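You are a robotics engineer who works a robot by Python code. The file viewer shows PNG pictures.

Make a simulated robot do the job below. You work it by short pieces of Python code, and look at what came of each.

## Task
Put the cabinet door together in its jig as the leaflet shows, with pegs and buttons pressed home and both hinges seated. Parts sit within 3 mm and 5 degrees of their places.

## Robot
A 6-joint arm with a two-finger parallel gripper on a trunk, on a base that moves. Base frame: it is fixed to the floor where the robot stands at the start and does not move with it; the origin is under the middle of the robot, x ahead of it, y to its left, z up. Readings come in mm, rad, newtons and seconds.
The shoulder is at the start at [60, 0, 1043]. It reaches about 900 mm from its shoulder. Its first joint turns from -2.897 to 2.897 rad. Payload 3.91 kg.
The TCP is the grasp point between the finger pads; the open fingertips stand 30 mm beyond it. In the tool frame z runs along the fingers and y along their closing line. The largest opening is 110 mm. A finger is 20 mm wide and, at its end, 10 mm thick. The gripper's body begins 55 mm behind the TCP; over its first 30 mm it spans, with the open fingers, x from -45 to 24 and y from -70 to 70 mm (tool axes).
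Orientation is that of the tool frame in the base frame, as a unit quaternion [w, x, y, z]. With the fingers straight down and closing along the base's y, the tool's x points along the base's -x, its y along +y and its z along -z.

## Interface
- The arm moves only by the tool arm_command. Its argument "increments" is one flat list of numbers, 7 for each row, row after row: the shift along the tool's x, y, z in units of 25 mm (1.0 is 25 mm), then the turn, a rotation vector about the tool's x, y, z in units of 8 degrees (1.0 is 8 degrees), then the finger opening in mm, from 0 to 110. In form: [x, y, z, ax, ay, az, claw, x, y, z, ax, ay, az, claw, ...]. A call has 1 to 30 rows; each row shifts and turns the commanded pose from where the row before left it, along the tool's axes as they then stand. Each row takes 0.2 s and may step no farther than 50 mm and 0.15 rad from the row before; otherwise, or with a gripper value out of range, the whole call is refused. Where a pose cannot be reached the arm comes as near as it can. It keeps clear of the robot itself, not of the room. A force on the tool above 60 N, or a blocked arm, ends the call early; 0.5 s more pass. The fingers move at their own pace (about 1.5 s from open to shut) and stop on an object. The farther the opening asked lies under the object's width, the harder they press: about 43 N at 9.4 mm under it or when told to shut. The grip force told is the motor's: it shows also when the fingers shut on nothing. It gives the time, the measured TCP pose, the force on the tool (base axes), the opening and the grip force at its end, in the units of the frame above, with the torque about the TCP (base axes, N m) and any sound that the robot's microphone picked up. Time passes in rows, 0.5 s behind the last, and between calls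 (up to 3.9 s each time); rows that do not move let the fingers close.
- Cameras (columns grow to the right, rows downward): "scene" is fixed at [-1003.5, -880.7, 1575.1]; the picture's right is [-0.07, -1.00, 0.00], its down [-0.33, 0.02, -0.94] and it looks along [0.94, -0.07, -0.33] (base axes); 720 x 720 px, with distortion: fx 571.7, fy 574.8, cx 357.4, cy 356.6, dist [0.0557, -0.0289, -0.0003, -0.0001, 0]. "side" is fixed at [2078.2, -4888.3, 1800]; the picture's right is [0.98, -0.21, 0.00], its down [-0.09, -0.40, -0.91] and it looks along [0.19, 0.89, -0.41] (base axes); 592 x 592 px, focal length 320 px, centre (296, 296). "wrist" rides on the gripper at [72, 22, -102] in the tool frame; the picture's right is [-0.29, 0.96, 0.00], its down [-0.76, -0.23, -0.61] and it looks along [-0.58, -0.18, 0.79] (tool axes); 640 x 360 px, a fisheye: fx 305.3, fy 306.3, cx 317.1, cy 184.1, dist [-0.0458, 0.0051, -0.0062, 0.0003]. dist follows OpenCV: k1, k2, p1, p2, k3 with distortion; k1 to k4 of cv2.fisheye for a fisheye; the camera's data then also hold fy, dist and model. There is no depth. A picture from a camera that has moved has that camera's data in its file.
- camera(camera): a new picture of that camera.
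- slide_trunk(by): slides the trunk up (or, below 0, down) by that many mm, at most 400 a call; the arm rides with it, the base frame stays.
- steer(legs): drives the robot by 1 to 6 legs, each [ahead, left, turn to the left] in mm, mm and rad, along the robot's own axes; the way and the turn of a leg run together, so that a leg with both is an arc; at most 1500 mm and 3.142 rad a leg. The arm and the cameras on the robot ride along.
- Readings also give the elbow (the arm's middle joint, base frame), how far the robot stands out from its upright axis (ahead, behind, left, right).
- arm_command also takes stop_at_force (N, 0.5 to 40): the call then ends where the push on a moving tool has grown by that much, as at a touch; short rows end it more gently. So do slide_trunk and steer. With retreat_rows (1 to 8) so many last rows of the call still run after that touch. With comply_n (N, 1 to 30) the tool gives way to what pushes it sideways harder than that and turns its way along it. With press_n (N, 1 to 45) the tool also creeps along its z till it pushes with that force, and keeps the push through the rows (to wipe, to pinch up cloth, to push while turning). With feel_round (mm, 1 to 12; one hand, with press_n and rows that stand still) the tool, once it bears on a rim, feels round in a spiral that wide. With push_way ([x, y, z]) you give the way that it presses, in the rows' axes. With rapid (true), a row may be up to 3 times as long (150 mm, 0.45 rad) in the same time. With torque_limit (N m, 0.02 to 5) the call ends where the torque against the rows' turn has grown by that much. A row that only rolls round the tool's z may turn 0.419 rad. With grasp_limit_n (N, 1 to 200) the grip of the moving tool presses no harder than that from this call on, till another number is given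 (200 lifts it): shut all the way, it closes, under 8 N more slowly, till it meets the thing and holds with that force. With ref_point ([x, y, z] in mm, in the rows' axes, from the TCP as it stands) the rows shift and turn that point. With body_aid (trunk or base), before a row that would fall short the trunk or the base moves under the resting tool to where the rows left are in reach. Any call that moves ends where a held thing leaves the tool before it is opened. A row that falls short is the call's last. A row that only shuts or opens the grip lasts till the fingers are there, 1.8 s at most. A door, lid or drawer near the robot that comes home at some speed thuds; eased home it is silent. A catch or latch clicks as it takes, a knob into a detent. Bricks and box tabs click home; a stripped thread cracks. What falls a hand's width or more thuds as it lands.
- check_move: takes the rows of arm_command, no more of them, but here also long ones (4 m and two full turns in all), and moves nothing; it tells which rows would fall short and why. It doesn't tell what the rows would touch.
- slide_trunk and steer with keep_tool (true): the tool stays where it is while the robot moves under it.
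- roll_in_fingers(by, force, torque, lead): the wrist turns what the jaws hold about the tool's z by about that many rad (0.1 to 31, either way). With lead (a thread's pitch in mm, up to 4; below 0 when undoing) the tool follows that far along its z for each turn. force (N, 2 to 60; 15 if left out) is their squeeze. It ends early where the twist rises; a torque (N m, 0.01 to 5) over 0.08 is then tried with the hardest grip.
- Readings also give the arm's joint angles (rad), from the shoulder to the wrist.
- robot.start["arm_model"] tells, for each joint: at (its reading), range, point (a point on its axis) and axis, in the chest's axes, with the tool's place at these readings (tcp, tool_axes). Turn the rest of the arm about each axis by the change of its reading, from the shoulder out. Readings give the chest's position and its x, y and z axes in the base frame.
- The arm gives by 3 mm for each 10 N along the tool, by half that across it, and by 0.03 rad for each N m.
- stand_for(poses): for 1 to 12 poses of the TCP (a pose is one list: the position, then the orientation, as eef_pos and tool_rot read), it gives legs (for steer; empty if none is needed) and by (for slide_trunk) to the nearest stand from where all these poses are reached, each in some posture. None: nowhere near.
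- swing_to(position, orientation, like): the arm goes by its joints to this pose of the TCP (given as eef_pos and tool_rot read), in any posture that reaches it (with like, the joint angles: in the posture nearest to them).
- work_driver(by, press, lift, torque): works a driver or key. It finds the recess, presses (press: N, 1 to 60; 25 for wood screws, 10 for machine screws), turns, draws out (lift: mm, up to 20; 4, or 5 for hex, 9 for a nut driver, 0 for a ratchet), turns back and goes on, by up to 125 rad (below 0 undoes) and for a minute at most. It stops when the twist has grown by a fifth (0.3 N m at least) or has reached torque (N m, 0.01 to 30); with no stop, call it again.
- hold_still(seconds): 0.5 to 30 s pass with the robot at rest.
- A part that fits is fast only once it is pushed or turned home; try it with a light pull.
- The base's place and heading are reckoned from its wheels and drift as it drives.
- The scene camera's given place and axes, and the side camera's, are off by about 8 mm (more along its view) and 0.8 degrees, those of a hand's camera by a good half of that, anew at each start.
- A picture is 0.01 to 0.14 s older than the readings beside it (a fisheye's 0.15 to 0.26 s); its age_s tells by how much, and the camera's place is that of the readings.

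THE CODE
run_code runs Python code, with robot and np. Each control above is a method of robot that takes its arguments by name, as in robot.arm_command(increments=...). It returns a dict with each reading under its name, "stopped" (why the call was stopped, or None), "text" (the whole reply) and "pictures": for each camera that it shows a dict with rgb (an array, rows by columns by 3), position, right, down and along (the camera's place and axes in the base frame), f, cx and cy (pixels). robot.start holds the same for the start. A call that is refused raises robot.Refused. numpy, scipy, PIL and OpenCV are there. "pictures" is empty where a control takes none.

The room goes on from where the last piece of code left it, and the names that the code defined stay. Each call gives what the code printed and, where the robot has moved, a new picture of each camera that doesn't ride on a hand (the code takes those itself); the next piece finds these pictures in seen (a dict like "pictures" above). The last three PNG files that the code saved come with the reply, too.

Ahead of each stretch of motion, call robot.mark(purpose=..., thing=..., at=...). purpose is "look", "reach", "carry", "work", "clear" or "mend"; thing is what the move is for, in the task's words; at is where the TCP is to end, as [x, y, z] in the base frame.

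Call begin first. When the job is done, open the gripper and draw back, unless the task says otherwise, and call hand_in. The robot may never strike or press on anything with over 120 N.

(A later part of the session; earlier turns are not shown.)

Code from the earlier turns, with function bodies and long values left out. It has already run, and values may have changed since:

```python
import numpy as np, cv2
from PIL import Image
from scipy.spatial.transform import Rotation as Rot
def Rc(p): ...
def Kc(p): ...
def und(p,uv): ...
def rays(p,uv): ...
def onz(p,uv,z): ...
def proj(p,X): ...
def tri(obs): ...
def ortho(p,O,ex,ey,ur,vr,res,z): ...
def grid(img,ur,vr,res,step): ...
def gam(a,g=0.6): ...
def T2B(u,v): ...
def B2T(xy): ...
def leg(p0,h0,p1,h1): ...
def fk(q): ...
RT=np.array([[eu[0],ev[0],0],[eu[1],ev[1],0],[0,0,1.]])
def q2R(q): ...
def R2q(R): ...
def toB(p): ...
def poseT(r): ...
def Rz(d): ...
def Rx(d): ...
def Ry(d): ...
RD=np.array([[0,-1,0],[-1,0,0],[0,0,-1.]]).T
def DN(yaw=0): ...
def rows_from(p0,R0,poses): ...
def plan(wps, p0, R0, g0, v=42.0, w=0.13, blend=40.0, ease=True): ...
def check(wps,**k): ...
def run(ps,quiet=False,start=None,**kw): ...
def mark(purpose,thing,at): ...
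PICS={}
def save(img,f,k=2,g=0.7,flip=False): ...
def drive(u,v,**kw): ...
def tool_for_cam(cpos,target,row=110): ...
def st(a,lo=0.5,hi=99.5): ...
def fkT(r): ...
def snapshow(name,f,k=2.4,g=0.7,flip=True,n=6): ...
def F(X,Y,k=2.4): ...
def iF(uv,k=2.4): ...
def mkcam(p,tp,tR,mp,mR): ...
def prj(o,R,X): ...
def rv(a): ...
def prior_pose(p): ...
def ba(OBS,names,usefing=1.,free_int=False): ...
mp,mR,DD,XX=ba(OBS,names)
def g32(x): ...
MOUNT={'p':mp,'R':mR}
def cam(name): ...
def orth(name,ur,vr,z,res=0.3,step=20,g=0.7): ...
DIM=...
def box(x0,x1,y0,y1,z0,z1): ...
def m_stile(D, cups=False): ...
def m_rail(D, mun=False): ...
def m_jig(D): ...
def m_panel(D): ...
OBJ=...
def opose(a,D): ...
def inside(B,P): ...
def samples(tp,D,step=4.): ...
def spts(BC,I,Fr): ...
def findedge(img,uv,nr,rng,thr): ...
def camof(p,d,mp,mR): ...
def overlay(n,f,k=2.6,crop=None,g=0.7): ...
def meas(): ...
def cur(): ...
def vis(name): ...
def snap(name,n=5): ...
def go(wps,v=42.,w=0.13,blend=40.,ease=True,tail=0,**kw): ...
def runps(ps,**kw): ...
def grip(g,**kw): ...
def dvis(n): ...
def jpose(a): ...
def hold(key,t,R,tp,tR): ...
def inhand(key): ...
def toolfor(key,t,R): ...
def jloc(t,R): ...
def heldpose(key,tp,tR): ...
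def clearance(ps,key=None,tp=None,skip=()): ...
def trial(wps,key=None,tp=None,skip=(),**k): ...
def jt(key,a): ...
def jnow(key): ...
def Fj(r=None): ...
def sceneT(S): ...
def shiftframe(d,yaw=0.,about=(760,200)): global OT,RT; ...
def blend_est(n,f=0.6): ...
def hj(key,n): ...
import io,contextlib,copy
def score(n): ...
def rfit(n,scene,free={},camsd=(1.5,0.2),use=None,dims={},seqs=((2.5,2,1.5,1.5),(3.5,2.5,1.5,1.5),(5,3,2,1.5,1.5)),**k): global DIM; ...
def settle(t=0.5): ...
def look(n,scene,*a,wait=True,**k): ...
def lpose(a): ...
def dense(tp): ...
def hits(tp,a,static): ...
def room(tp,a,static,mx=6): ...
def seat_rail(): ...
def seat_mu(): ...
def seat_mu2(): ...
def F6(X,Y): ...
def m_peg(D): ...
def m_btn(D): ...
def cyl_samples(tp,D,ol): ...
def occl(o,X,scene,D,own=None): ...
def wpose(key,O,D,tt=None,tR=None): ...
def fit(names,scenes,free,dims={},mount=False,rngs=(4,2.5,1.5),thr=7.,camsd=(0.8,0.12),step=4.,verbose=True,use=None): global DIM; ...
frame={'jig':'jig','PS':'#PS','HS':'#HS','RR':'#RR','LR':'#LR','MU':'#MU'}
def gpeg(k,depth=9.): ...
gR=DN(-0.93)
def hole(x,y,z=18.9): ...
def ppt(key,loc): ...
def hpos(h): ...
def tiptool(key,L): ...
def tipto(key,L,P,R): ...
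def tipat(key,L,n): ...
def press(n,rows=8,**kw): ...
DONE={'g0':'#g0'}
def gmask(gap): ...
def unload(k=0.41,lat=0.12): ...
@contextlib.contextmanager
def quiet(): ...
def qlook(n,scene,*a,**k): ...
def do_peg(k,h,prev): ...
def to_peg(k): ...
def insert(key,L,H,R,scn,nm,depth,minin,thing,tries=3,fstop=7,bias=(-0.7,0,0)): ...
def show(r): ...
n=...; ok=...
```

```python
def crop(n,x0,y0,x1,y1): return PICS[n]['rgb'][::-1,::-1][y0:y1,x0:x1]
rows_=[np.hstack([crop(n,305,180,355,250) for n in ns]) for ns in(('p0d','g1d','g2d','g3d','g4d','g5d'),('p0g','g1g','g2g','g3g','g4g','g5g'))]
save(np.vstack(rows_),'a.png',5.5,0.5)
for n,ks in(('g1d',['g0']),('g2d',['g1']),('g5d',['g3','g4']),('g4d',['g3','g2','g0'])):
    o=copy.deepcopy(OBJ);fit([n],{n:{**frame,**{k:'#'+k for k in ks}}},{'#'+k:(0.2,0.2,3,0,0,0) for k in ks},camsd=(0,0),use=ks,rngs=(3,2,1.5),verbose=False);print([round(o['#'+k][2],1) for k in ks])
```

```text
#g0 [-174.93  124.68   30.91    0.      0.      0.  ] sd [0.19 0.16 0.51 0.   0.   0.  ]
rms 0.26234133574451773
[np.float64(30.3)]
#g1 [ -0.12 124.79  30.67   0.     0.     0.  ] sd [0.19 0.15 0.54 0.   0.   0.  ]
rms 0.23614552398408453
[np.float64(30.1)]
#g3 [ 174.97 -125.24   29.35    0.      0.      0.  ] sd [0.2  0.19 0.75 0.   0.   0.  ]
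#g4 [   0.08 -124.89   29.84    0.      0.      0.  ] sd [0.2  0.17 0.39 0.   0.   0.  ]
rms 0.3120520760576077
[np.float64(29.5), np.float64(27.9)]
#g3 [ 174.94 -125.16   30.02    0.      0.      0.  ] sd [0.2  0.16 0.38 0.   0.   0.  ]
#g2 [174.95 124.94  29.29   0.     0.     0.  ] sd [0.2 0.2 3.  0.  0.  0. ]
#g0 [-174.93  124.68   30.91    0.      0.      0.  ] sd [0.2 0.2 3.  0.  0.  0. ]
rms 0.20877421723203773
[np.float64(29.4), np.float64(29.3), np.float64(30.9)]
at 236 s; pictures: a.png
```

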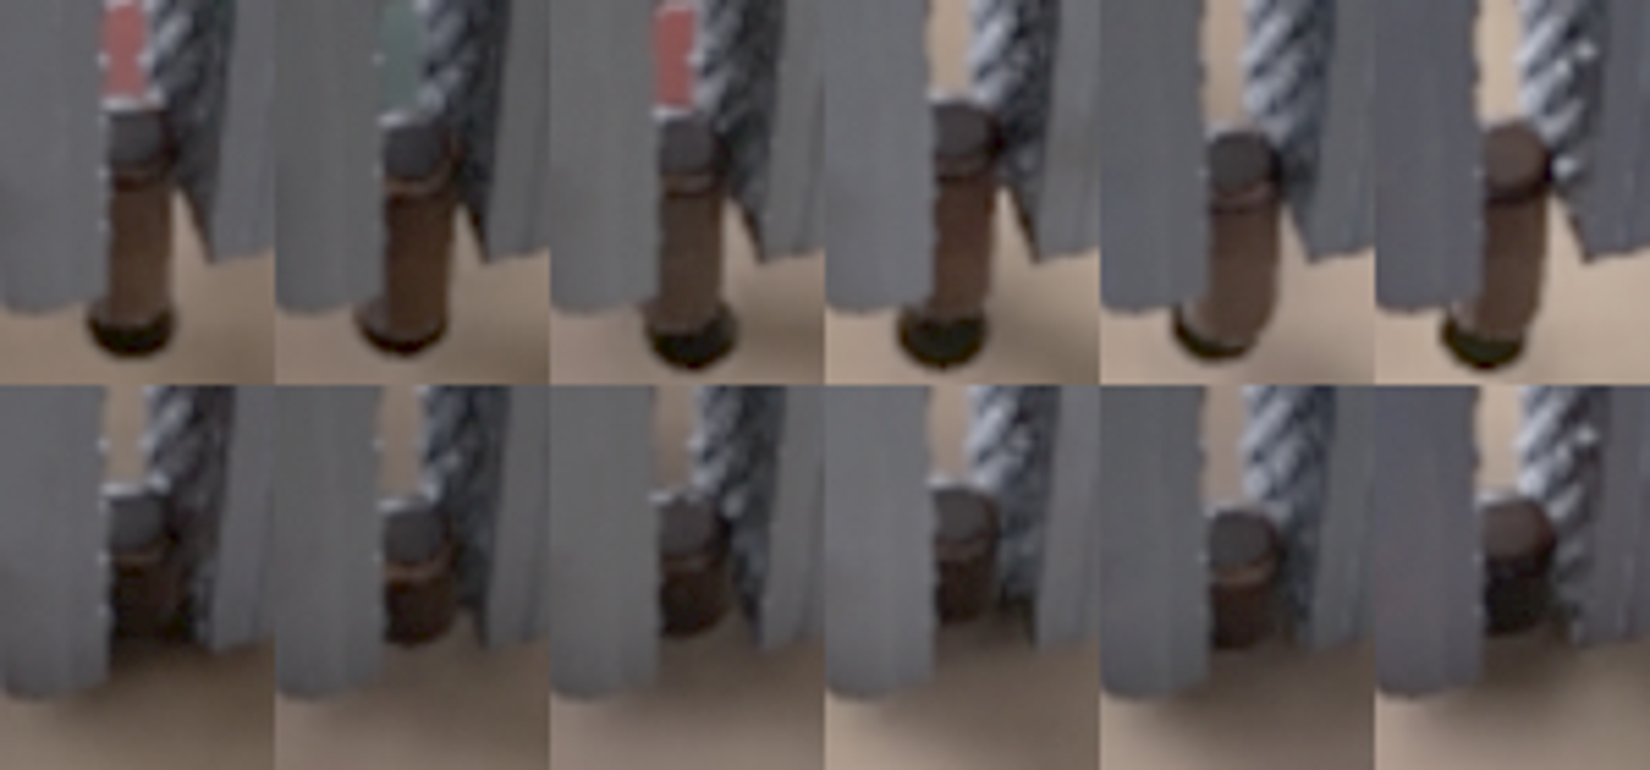

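```python
for k in DONE: OBJ['#'+k][2]=30.2
PC={'P1 tl':[('p0c',F6(66,237)),('p1a',F6(102,85)),('l0',F6(145,155)),('jig3',F(47,333)),('jig1',F(20,385))],
'P1 tr':[('p0d',F6(152,150)),('m0',F6(72,303)),('jig3',F(229,263)),('jig1',F(130,340))],
'P1 bl':[('p0c',F6(249,499)),('st1',F(942,413)),('mid2',F(687,489)),('l0',F6(252,357))],
'P1 br':[('mid1',F(733,397)),('p0d',F6(335,467)),('m0',F6(193,466))],
'P2 tl':[('jig3',F(76,272)),('p0c',F6(133,150)),('jig1',F(42,352))],
'P2 tr':[('m0',F6(112,235)),('jig1',F(157,300))],
'P2 br':[('m0',F6(212,392)),('jig1',F(218,415))],
'rack fl bot':[('p0c',F6(322,532)),('mid2',F(770,510)),('l0',F6(303,372))],
'rack fl top':[('p0c',F6(278,482)),('mid2',F(766,478))],
'rack fr top':[('p0c',F6(658,400)),('p0d',F6(236,515)),('mid1',F(672,407))]}
for k,o in PC.items(): print(k,*tri([(cam(n),uv) for n,uv in o]))
print(onz(cam('st1'),[F(888,312),F(942,413),F(933,400)],798.4))
save(PICS['m0']['rgb'][::-1,::-1][70:230,0:130],'a.png',8,0.6)
save(PICS['p0d']['rgb'][::-1,::-1][20:250,0:160],'b.png',6,0.6)
save(PICS['st1']['rgb'][::-1,::-1][0:200,340:600],'c.png',6,0.6)
```

```text
P1 tl [213.36 448.47 939.14] [2.36, 1.45, 1.42, 2.72, 3.0]
P1 tr [436.62 427.73 947.  ] [2.34, 1.47, 3.16, 2.79]
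P1 bl [217.21 442.98 805.18] [0.59, 0.37, 0.65, 0.45]
P1 br [429.35 439.04 803.01] [1.19, 1.7, 0.57]
P2 tl [212.37 508.14 938.12] [2.91, 0.47, 3.24]
P2 tr [452.58 465.93 955.15] [1.38, 1.38]
P2 br [436.06 491.13 810.08] [1.35, 1.35]
rack fl bot [254.08 422.8  798.31] [0.71, 0.24, 0.52]
rack fl top [252.29 422.92 828.75] [0.22, 0.22]
rack fr top [392.37 424.28 816.13] [1.77, 2.94, 4.5]
[[222.31 508.97 798.4 ]
 [220.66 447.06 798.4 ]
 [219.92 454.55 798.4 ]]
at 236 s; pictures: a.png, b.png, c.png
```

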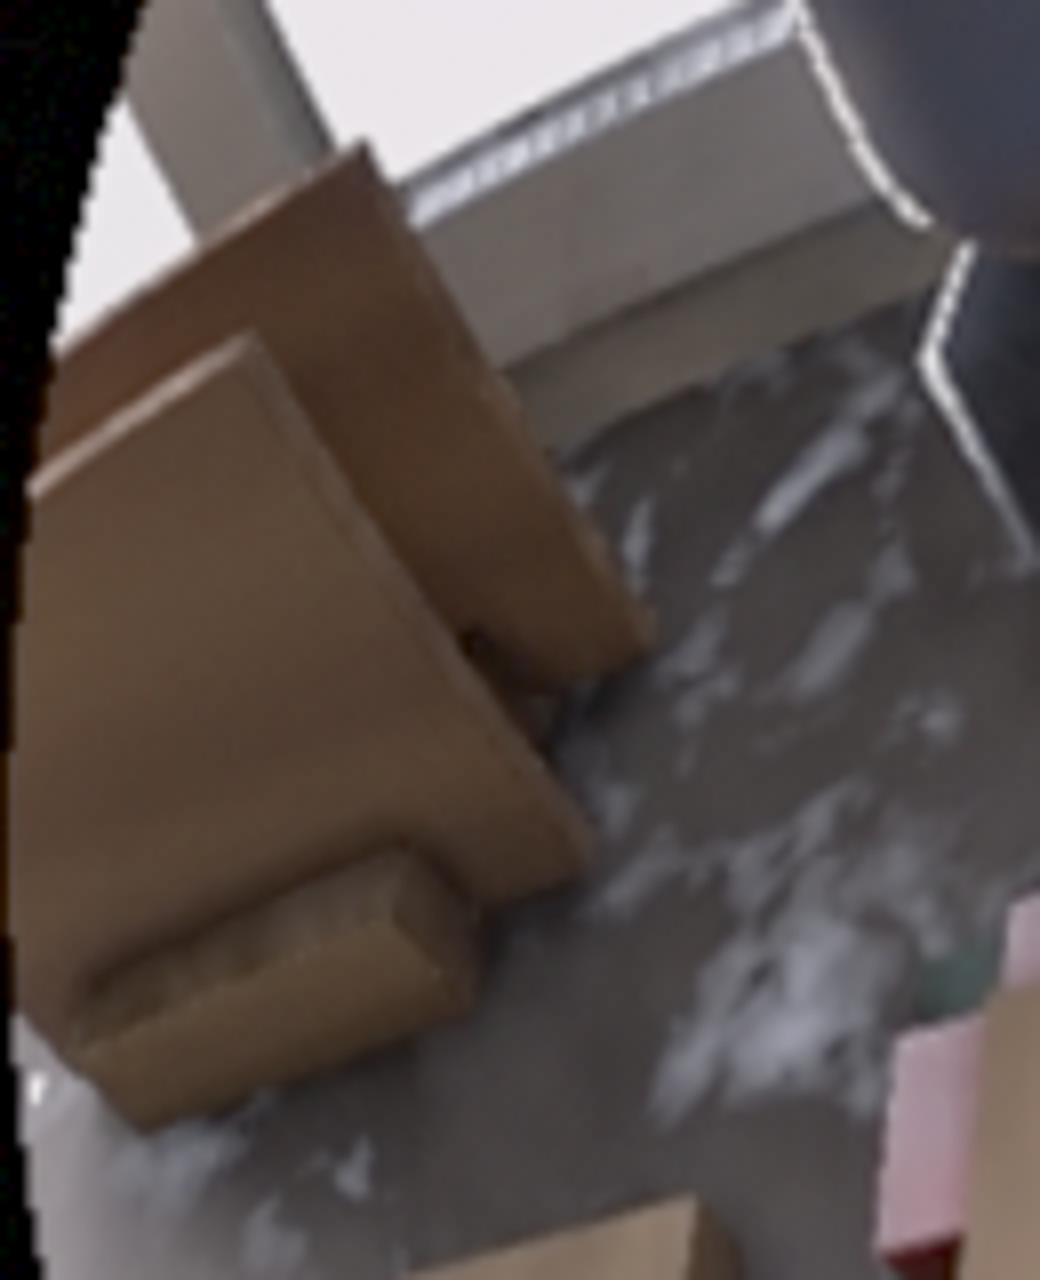

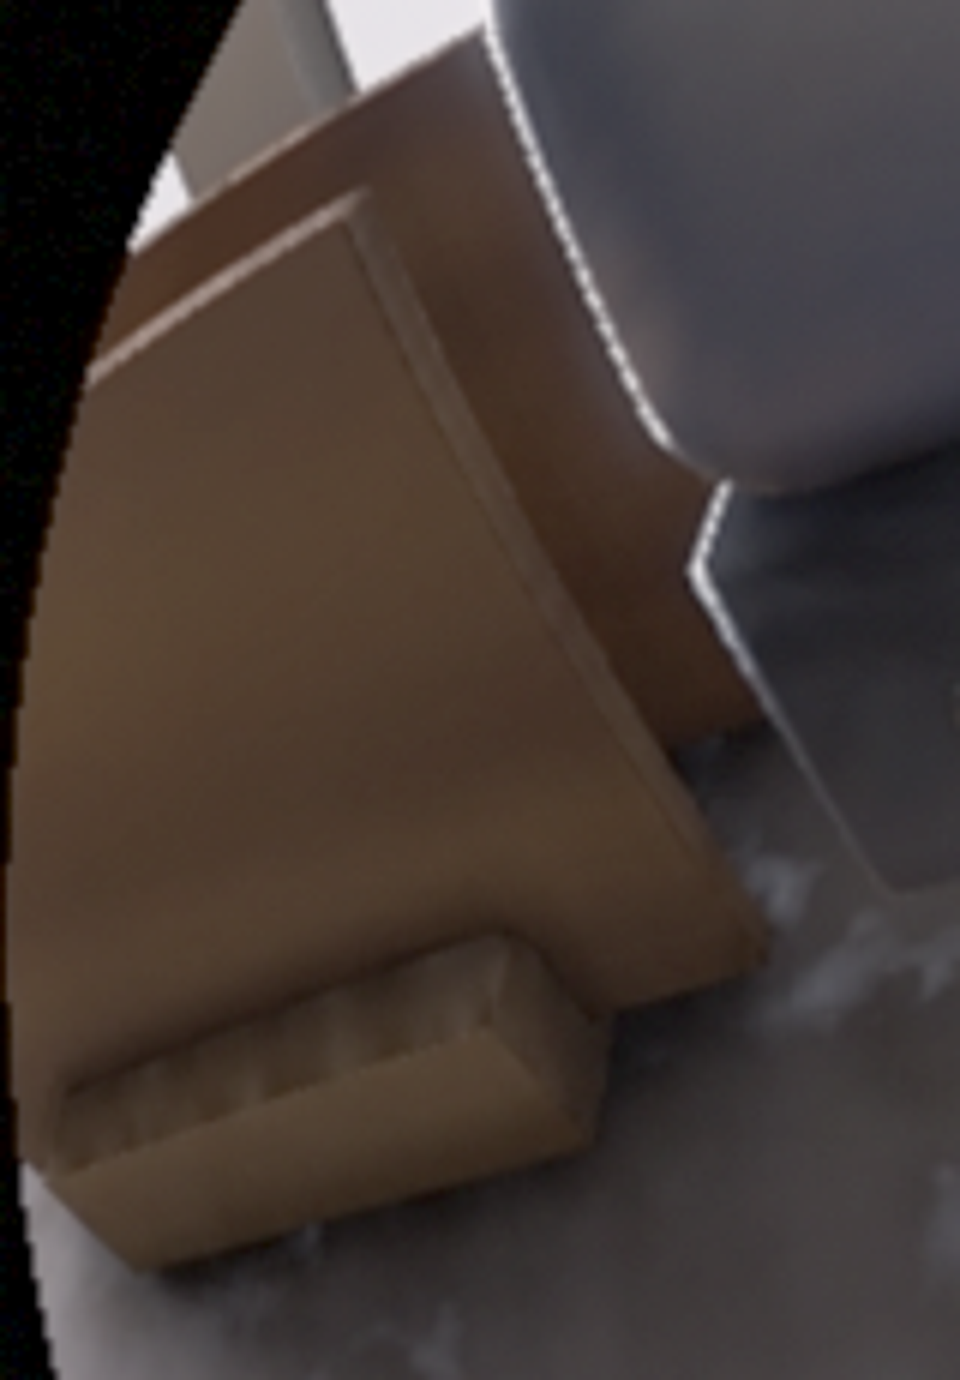

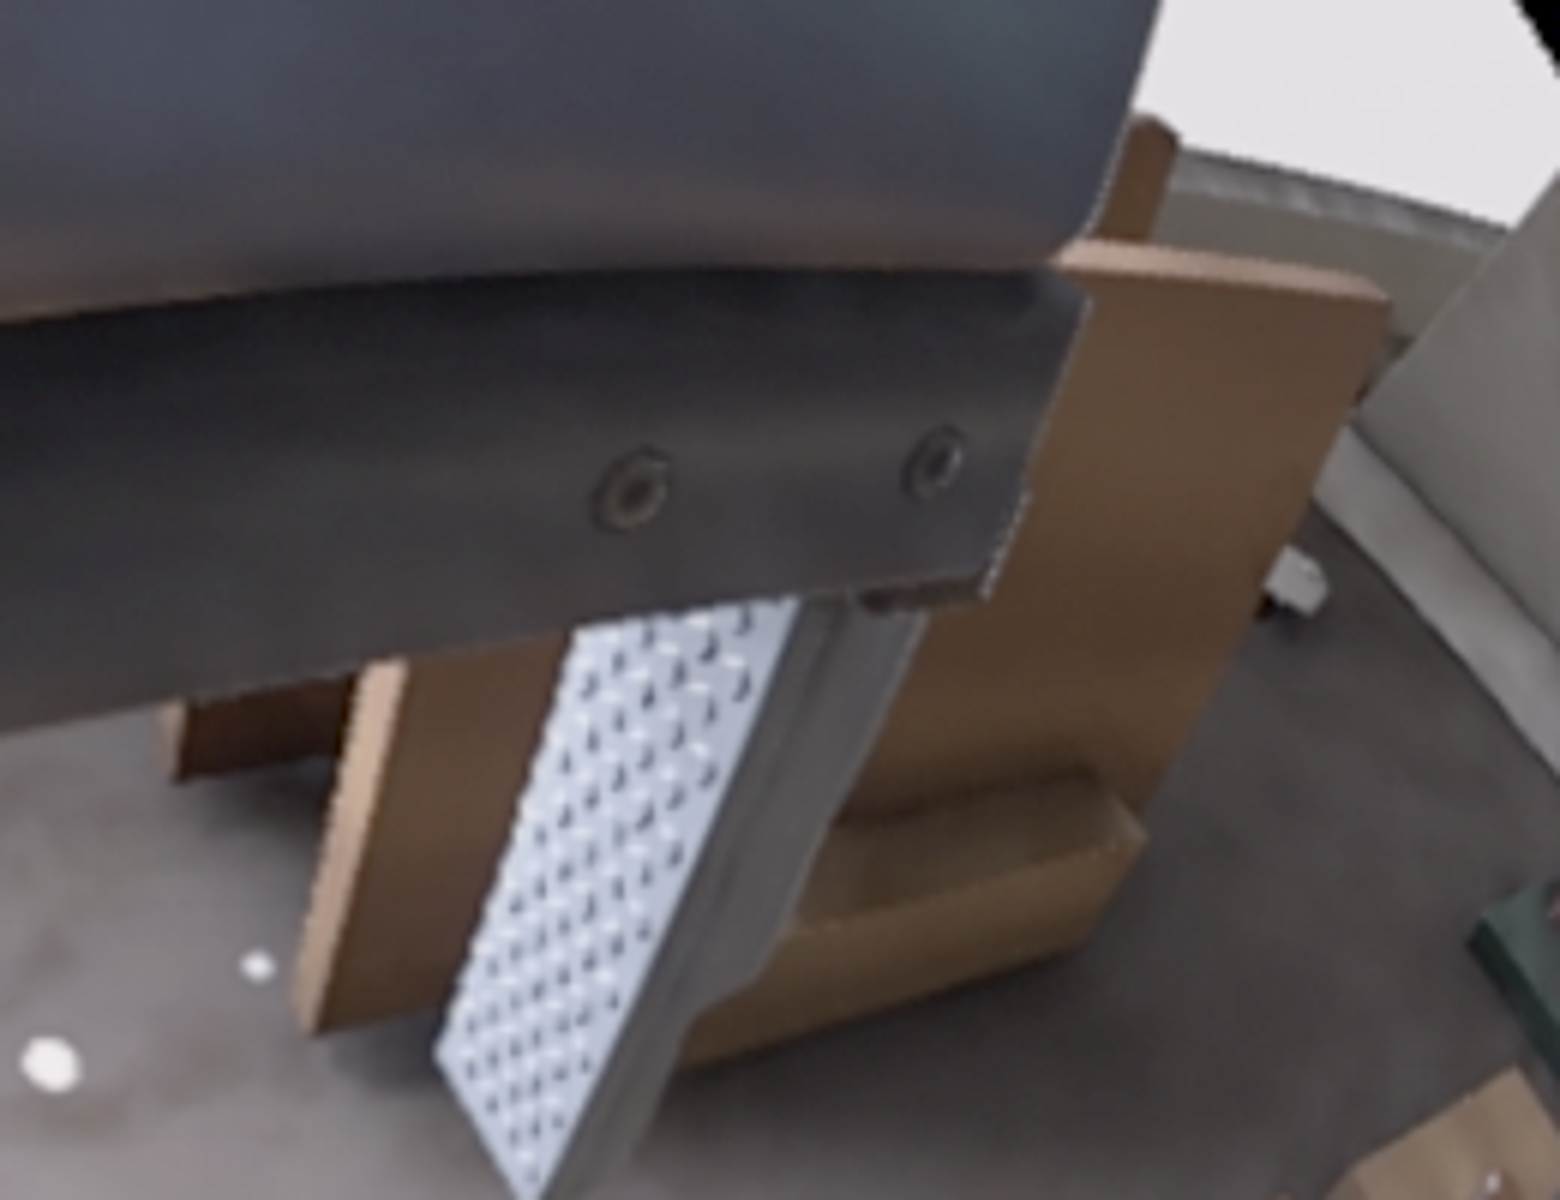

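```python
import inspect
print(DIM)
print({k:(v if not hasattr(v,'shape') else np.round(v,1)) for k,v in OBJ.items()})
print(list(PICS.keys()))
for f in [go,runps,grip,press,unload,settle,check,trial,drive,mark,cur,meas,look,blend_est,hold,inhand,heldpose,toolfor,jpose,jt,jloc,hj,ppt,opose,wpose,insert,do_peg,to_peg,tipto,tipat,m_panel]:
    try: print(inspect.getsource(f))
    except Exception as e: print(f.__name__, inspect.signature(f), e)
```

```text
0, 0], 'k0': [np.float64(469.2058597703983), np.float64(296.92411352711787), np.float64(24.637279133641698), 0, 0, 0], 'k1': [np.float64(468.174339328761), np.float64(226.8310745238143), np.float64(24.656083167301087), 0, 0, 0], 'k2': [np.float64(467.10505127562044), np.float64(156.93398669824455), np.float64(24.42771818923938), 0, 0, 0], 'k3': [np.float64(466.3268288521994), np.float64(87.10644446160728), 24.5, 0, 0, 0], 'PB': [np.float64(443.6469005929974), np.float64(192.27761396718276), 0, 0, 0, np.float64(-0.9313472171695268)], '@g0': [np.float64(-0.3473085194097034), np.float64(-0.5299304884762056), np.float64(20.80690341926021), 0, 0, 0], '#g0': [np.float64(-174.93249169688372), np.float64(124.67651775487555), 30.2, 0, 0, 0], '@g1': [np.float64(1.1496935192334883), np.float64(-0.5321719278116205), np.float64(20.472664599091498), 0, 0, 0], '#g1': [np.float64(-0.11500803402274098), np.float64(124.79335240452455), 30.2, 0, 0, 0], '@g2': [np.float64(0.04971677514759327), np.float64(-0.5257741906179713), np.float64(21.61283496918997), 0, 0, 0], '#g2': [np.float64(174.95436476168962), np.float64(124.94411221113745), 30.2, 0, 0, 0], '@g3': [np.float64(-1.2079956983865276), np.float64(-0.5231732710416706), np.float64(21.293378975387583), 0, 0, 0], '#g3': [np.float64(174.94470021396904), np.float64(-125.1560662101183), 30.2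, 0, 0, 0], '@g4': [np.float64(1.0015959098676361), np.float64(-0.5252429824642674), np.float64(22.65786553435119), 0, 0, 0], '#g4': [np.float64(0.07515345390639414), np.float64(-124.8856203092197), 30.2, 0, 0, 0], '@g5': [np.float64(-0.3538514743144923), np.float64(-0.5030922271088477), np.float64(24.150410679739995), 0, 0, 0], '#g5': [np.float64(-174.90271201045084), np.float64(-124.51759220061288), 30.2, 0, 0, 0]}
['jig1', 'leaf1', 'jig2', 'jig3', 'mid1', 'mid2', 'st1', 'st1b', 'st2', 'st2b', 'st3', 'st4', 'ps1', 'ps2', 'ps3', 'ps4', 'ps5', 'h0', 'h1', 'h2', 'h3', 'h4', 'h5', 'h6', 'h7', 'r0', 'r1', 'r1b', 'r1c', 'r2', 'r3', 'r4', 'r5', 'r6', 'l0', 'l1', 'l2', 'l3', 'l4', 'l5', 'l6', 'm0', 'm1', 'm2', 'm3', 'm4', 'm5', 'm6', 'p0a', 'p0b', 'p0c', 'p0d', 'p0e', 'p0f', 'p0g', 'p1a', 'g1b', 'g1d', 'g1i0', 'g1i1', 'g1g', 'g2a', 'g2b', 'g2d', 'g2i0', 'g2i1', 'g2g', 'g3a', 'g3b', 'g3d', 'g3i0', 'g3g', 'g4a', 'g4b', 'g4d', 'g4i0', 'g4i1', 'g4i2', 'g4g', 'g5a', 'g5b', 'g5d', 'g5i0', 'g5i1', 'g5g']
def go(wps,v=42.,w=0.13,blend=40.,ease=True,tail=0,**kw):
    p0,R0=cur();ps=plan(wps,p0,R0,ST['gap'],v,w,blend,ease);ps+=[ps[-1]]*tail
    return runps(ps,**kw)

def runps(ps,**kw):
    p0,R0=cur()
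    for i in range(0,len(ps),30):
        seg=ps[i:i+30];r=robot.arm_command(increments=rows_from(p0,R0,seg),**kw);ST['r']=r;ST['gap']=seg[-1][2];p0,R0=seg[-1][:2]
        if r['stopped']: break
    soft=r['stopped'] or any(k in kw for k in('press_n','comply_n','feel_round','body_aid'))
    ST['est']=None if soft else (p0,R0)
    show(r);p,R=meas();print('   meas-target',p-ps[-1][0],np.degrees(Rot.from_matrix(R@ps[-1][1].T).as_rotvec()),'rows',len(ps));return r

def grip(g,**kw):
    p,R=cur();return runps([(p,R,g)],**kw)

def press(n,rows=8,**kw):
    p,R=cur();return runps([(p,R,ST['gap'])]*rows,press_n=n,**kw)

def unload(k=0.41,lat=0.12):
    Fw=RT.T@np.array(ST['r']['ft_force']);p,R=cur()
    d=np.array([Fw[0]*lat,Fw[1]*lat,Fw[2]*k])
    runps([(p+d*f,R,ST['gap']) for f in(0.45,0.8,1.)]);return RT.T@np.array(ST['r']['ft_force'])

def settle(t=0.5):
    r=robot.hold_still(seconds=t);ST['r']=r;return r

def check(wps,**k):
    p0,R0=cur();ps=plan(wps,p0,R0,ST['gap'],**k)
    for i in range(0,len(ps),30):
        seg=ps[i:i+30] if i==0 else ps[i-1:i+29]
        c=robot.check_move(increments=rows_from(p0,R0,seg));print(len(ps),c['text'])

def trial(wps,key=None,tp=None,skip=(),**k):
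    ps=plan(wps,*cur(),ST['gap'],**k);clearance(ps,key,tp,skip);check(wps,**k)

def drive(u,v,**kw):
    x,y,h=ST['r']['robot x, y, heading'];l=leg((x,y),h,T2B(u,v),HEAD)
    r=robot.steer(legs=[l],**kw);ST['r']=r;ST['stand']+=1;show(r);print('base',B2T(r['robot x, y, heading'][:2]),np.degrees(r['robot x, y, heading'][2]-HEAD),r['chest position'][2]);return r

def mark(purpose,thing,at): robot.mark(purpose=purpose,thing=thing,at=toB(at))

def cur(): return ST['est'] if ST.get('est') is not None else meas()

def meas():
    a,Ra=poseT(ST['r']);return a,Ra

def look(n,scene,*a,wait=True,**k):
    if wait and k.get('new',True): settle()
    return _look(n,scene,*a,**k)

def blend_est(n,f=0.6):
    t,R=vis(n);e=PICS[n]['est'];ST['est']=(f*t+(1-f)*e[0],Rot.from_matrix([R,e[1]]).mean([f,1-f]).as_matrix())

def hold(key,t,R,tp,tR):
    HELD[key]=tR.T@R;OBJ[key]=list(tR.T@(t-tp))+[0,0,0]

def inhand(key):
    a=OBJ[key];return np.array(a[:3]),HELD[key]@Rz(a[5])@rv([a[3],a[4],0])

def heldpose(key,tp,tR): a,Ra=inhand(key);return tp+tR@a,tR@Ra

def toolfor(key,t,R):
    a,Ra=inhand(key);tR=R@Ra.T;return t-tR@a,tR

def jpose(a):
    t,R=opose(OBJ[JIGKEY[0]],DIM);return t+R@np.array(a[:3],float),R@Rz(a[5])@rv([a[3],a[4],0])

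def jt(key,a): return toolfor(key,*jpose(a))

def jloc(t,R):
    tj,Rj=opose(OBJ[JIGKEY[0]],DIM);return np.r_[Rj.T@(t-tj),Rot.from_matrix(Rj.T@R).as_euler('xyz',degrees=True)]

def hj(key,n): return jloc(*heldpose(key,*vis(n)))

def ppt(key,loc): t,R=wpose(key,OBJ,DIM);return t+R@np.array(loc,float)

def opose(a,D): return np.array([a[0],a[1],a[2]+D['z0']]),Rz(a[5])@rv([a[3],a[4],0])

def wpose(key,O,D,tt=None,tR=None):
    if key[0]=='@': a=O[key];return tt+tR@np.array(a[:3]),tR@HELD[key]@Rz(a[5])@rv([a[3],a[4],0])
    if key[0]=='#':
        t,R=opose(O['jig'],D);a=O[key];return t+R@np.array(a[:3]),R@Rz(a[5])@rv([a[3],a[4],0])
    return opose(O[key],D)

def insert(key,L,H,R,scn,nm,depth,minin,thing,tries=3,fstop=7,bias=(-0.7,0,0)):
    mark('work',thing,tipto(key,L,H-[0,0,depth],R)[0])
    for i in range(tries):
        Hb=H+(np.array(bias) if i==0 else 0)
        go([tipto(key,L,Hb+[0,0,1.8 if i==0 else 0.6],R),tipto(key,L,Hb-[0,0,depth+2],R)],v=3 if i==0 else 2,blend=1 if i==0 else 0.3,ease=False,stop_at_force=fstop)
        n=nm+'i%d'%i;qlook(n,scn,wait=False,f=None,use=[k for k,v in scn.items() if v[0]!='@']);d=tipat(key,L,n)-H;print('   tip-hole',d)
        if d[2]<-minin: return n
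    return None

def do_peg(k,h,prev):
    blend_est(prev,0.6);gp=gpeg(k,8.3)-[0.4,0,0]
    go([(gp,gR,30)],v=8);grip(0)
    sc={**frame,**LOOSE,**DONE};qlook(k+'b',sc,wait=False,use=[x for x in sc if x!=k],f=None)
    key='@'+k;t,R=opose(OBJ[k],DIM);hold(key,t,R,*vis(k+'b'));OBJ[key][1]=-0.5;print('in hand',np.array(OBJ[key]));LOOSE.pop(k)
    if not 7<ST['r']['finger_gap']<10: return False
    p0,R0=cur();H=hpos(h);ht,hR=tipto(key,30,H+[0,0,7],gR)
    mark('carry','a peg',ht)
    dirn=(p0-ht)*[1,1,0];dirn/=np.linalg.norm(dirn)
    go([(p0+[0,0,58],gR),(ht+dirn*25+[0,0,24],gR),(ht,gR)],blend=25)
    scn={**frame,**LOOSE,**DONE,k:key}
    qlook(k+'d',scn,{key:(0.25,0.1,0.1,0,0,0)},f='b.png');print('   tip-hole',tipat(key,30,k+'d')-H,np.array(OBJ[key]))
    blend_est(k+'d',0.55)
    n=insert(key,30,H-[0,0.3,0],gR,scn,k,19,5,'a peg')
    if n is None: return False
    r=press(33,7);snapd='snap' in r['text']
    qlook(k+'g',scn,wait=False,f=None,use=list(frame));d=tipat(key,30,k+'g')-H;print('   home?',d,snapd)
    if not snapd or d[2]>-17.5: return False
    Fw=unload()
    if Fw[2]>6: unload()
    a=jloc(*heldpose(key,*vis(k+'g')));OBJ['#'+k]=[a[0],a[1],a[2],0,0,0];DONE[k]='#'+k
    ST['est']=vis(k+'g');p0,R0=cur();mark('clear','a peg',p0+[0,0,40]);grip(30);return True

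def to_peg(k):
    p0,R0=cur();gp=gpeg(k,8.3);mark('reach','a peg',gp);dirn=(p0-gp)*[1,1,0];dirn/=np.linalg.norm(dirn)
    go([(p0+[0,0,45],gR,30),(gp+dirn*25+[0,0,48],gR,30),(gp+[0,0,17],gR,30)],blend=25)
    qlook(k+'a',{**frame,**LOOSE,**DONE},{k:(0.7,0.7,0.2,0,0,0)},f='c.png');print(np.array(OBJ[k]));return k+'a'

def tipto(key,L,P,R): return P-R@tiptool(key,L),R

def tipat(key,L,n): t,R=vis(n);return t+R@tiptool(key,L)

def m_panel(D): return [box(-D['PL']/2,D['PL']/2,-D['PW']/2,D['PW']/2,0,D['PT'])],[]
at 236 s; pictures: none, as the robot has not moved
```

```python
save(PICS['leaf1']['rgb'],'a.png',2.6,flip=True)
save(PICS['ps5']['rgb'],'b.png',2.6,flip=True)
p=robot.camera(camera='scene')['pictures']['scene']
Image.fromarray(p['rgb']).save('c.png')
for k in ['leaf1','ps1','ps2','ps3','ps4','ps5','jig2','g1d','h0','r0','m2']: print(k,np.round(vis(k)[0]))
```

```text
Traceback (most recent call last):
  File "code71", line 5, in <module>
    for k in ['leaf1','ps1','ps2','ps3','ps4','ps5','jig2','g1d','h0','r0','m2']: print(k,np.round(vis(k)[0]))
                                                                                                   ~~~^^^
  File "code17", line 7, in vis
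    p=PICS[name];_,_,t,R=camof(p,DD[name],MOUNT['p'],MOUNT['R']);return t,R
                         ~~~~~^^^^^^^^^^^^^^^^^^^^^^^^^^^^^^^^^^
  File "code15", line 85, in camof
    t,R=p['prior'];R=rv(d[3:])@R;return t+d[:3]+R@mp,R@mR,t+d[:3],R
        ~^^^^^^^^^
KeyError: 'prior'
at 236 s; pictures: a.png, b.png, c.png
```

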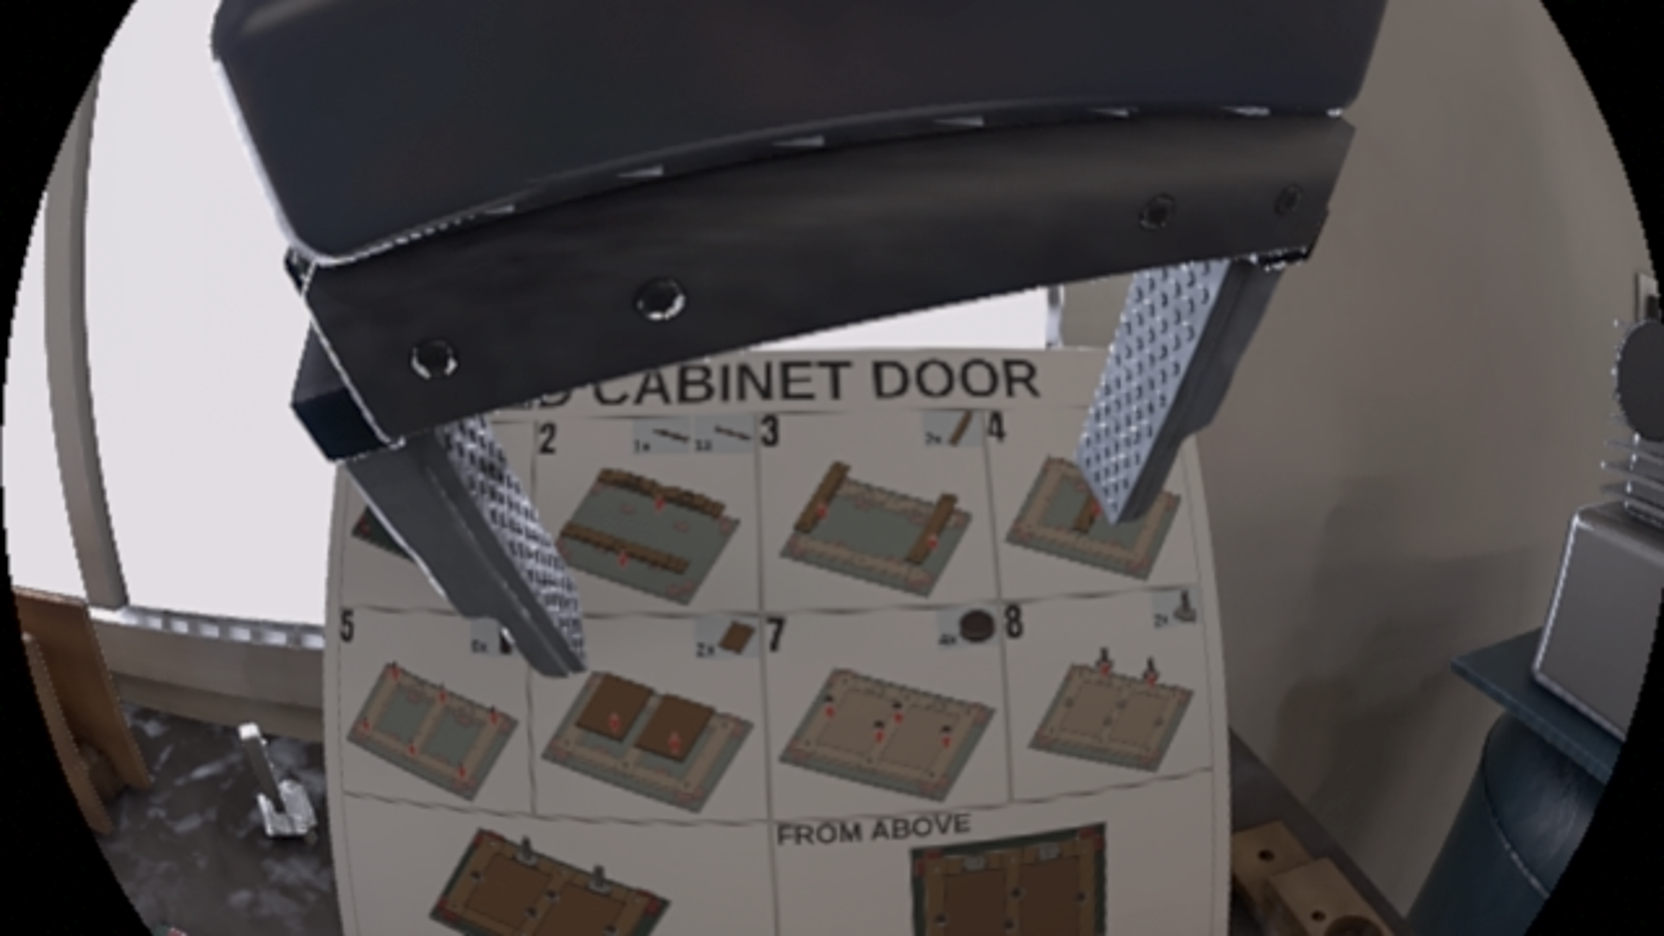

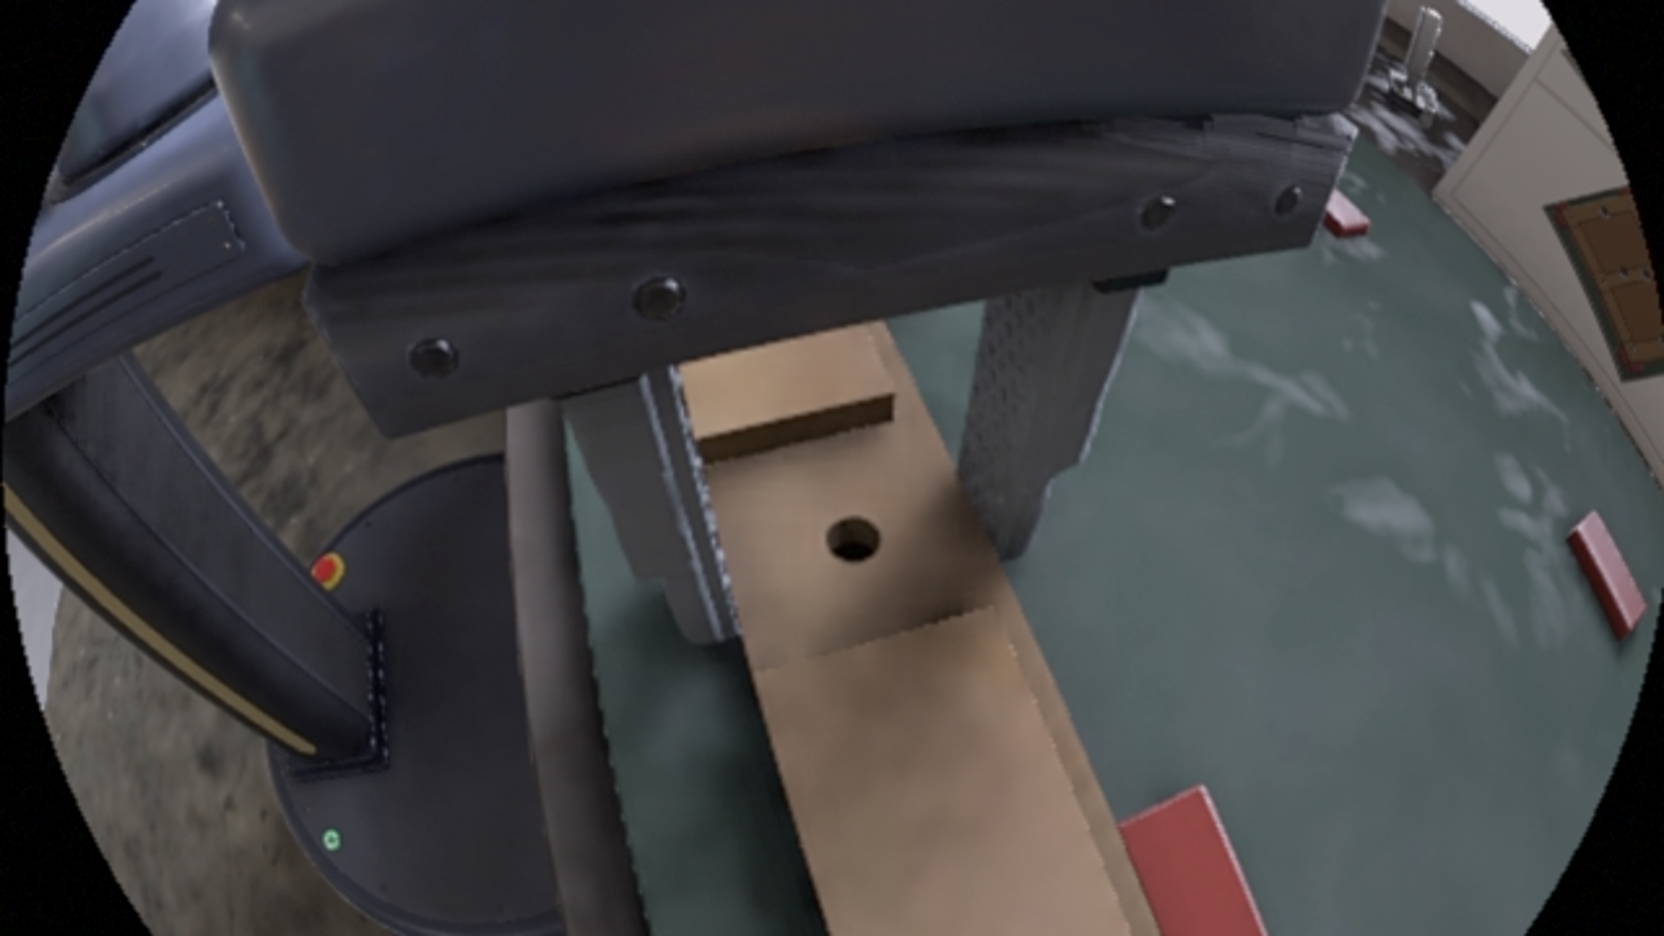

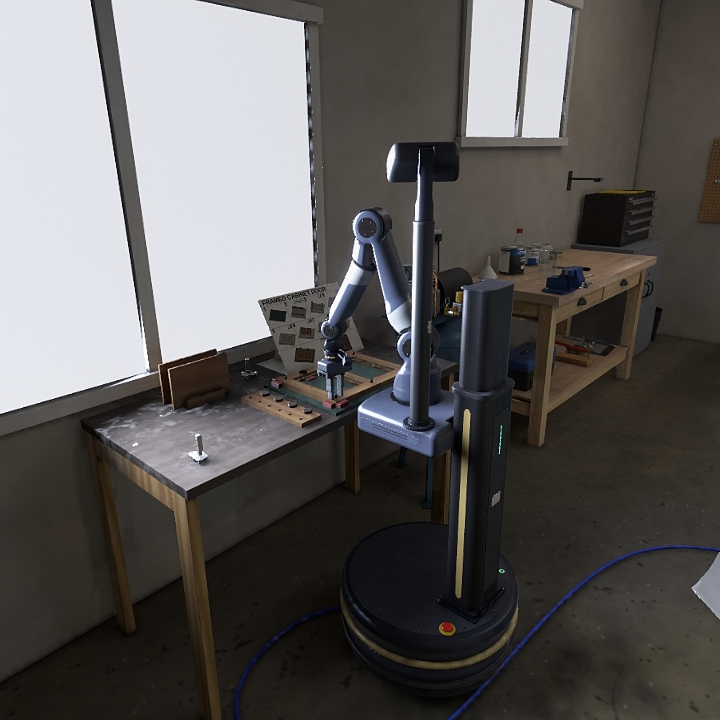

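```python
for n,p in PICS.items():
    if 'prior' not in p:
        try: p['prior']=prior_pose(p)
        except Exception as e: print(n,e); continue
    DD.setdefault(n,np.zeros(6))
    o,R,_,_=camof(p,DD[n],MOUNT['p'],MOUNT['R']);out=[]
    for nm,X in dict(P1=(323,441,900),P1t=(323,441,940),HA=(90,105,830),HB=(565,515,830)).items():
        X=np.array([X],float);uv=prj(o,R,X)[0]
        if ((X-o)@R)[0,2]>0 and 0<uv[0]<639 and 0<uv[1]<359 and gmask(p['gap'])[int(uv[1]),int(uv[0])]>0: out.append((nm,np.round(uv).astype(int).tolist(),int(np.linalg.norm(X-o))))
    if out: print(n,out)
```

```text
jig1 [('P1', [603, 193], 752), ('P1t', [611, 207], 739)]
leaf1 [('HB', [533, 59], 524)]
jig3 [('P1', [578, 215], 526), ('P1t', [590, 233], 510)]
mid2 [('P1', [259, 231], 313)]
st1 [('HB', [90, 278], 553)]
st1b [('HB', [90, 278], 553)]
st2 [('P1', [65, 325], 280), ('HB', [53, 303], 541)]
st2b [('P1', [65, 325], 280), ('HB', [53, 303], 541)]
ps1 [('HB', [102, 311], 559)]
ps2 [('HB', [94, 331], 550)]
ps3 [('HB', [94, 330], 552)]
ps4 [('HB', [93, 330], 553)]
ps5 [('HB', [92, 335], 551)]
h0 [('HB', [549, 239], 567)]
r0 [('HB', [567, 250], 566)]
r3 [('P1', [593, 289], 402)]
g1d [('HB', [540, 239], 357)]
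g1i0 [('HB', [545, 244], 351)]
g1i1 [('HB', [550, 253], 345)]
g1g [('HB', [551, 257], 343)]
g3d [('HB', [575, 296], 641)]
g3i0 [('HB', [577, 305], 638)]
g3g [('HB', [578, 306], 637)]
at 236 s; pictures: none, as the robot has not moved
```

```python
save(PICS['mid2']['rgb'],'a.png',2.6,g=0.55,flip=True)
save(PICS['st2b']['rgb'],'b.png',2.6,g=0.55,flip=True)
a=np.mean([robot.camera(camera='scene')['pictures']['scene']['rgb'].astype(float) for _ in range(12)],0).astype(np.uint8)
save(a[330:490,130:370],'c.png',6,g=0.6)
```

```text
at 236 s; pictures: a.png, b.png, c.png
```

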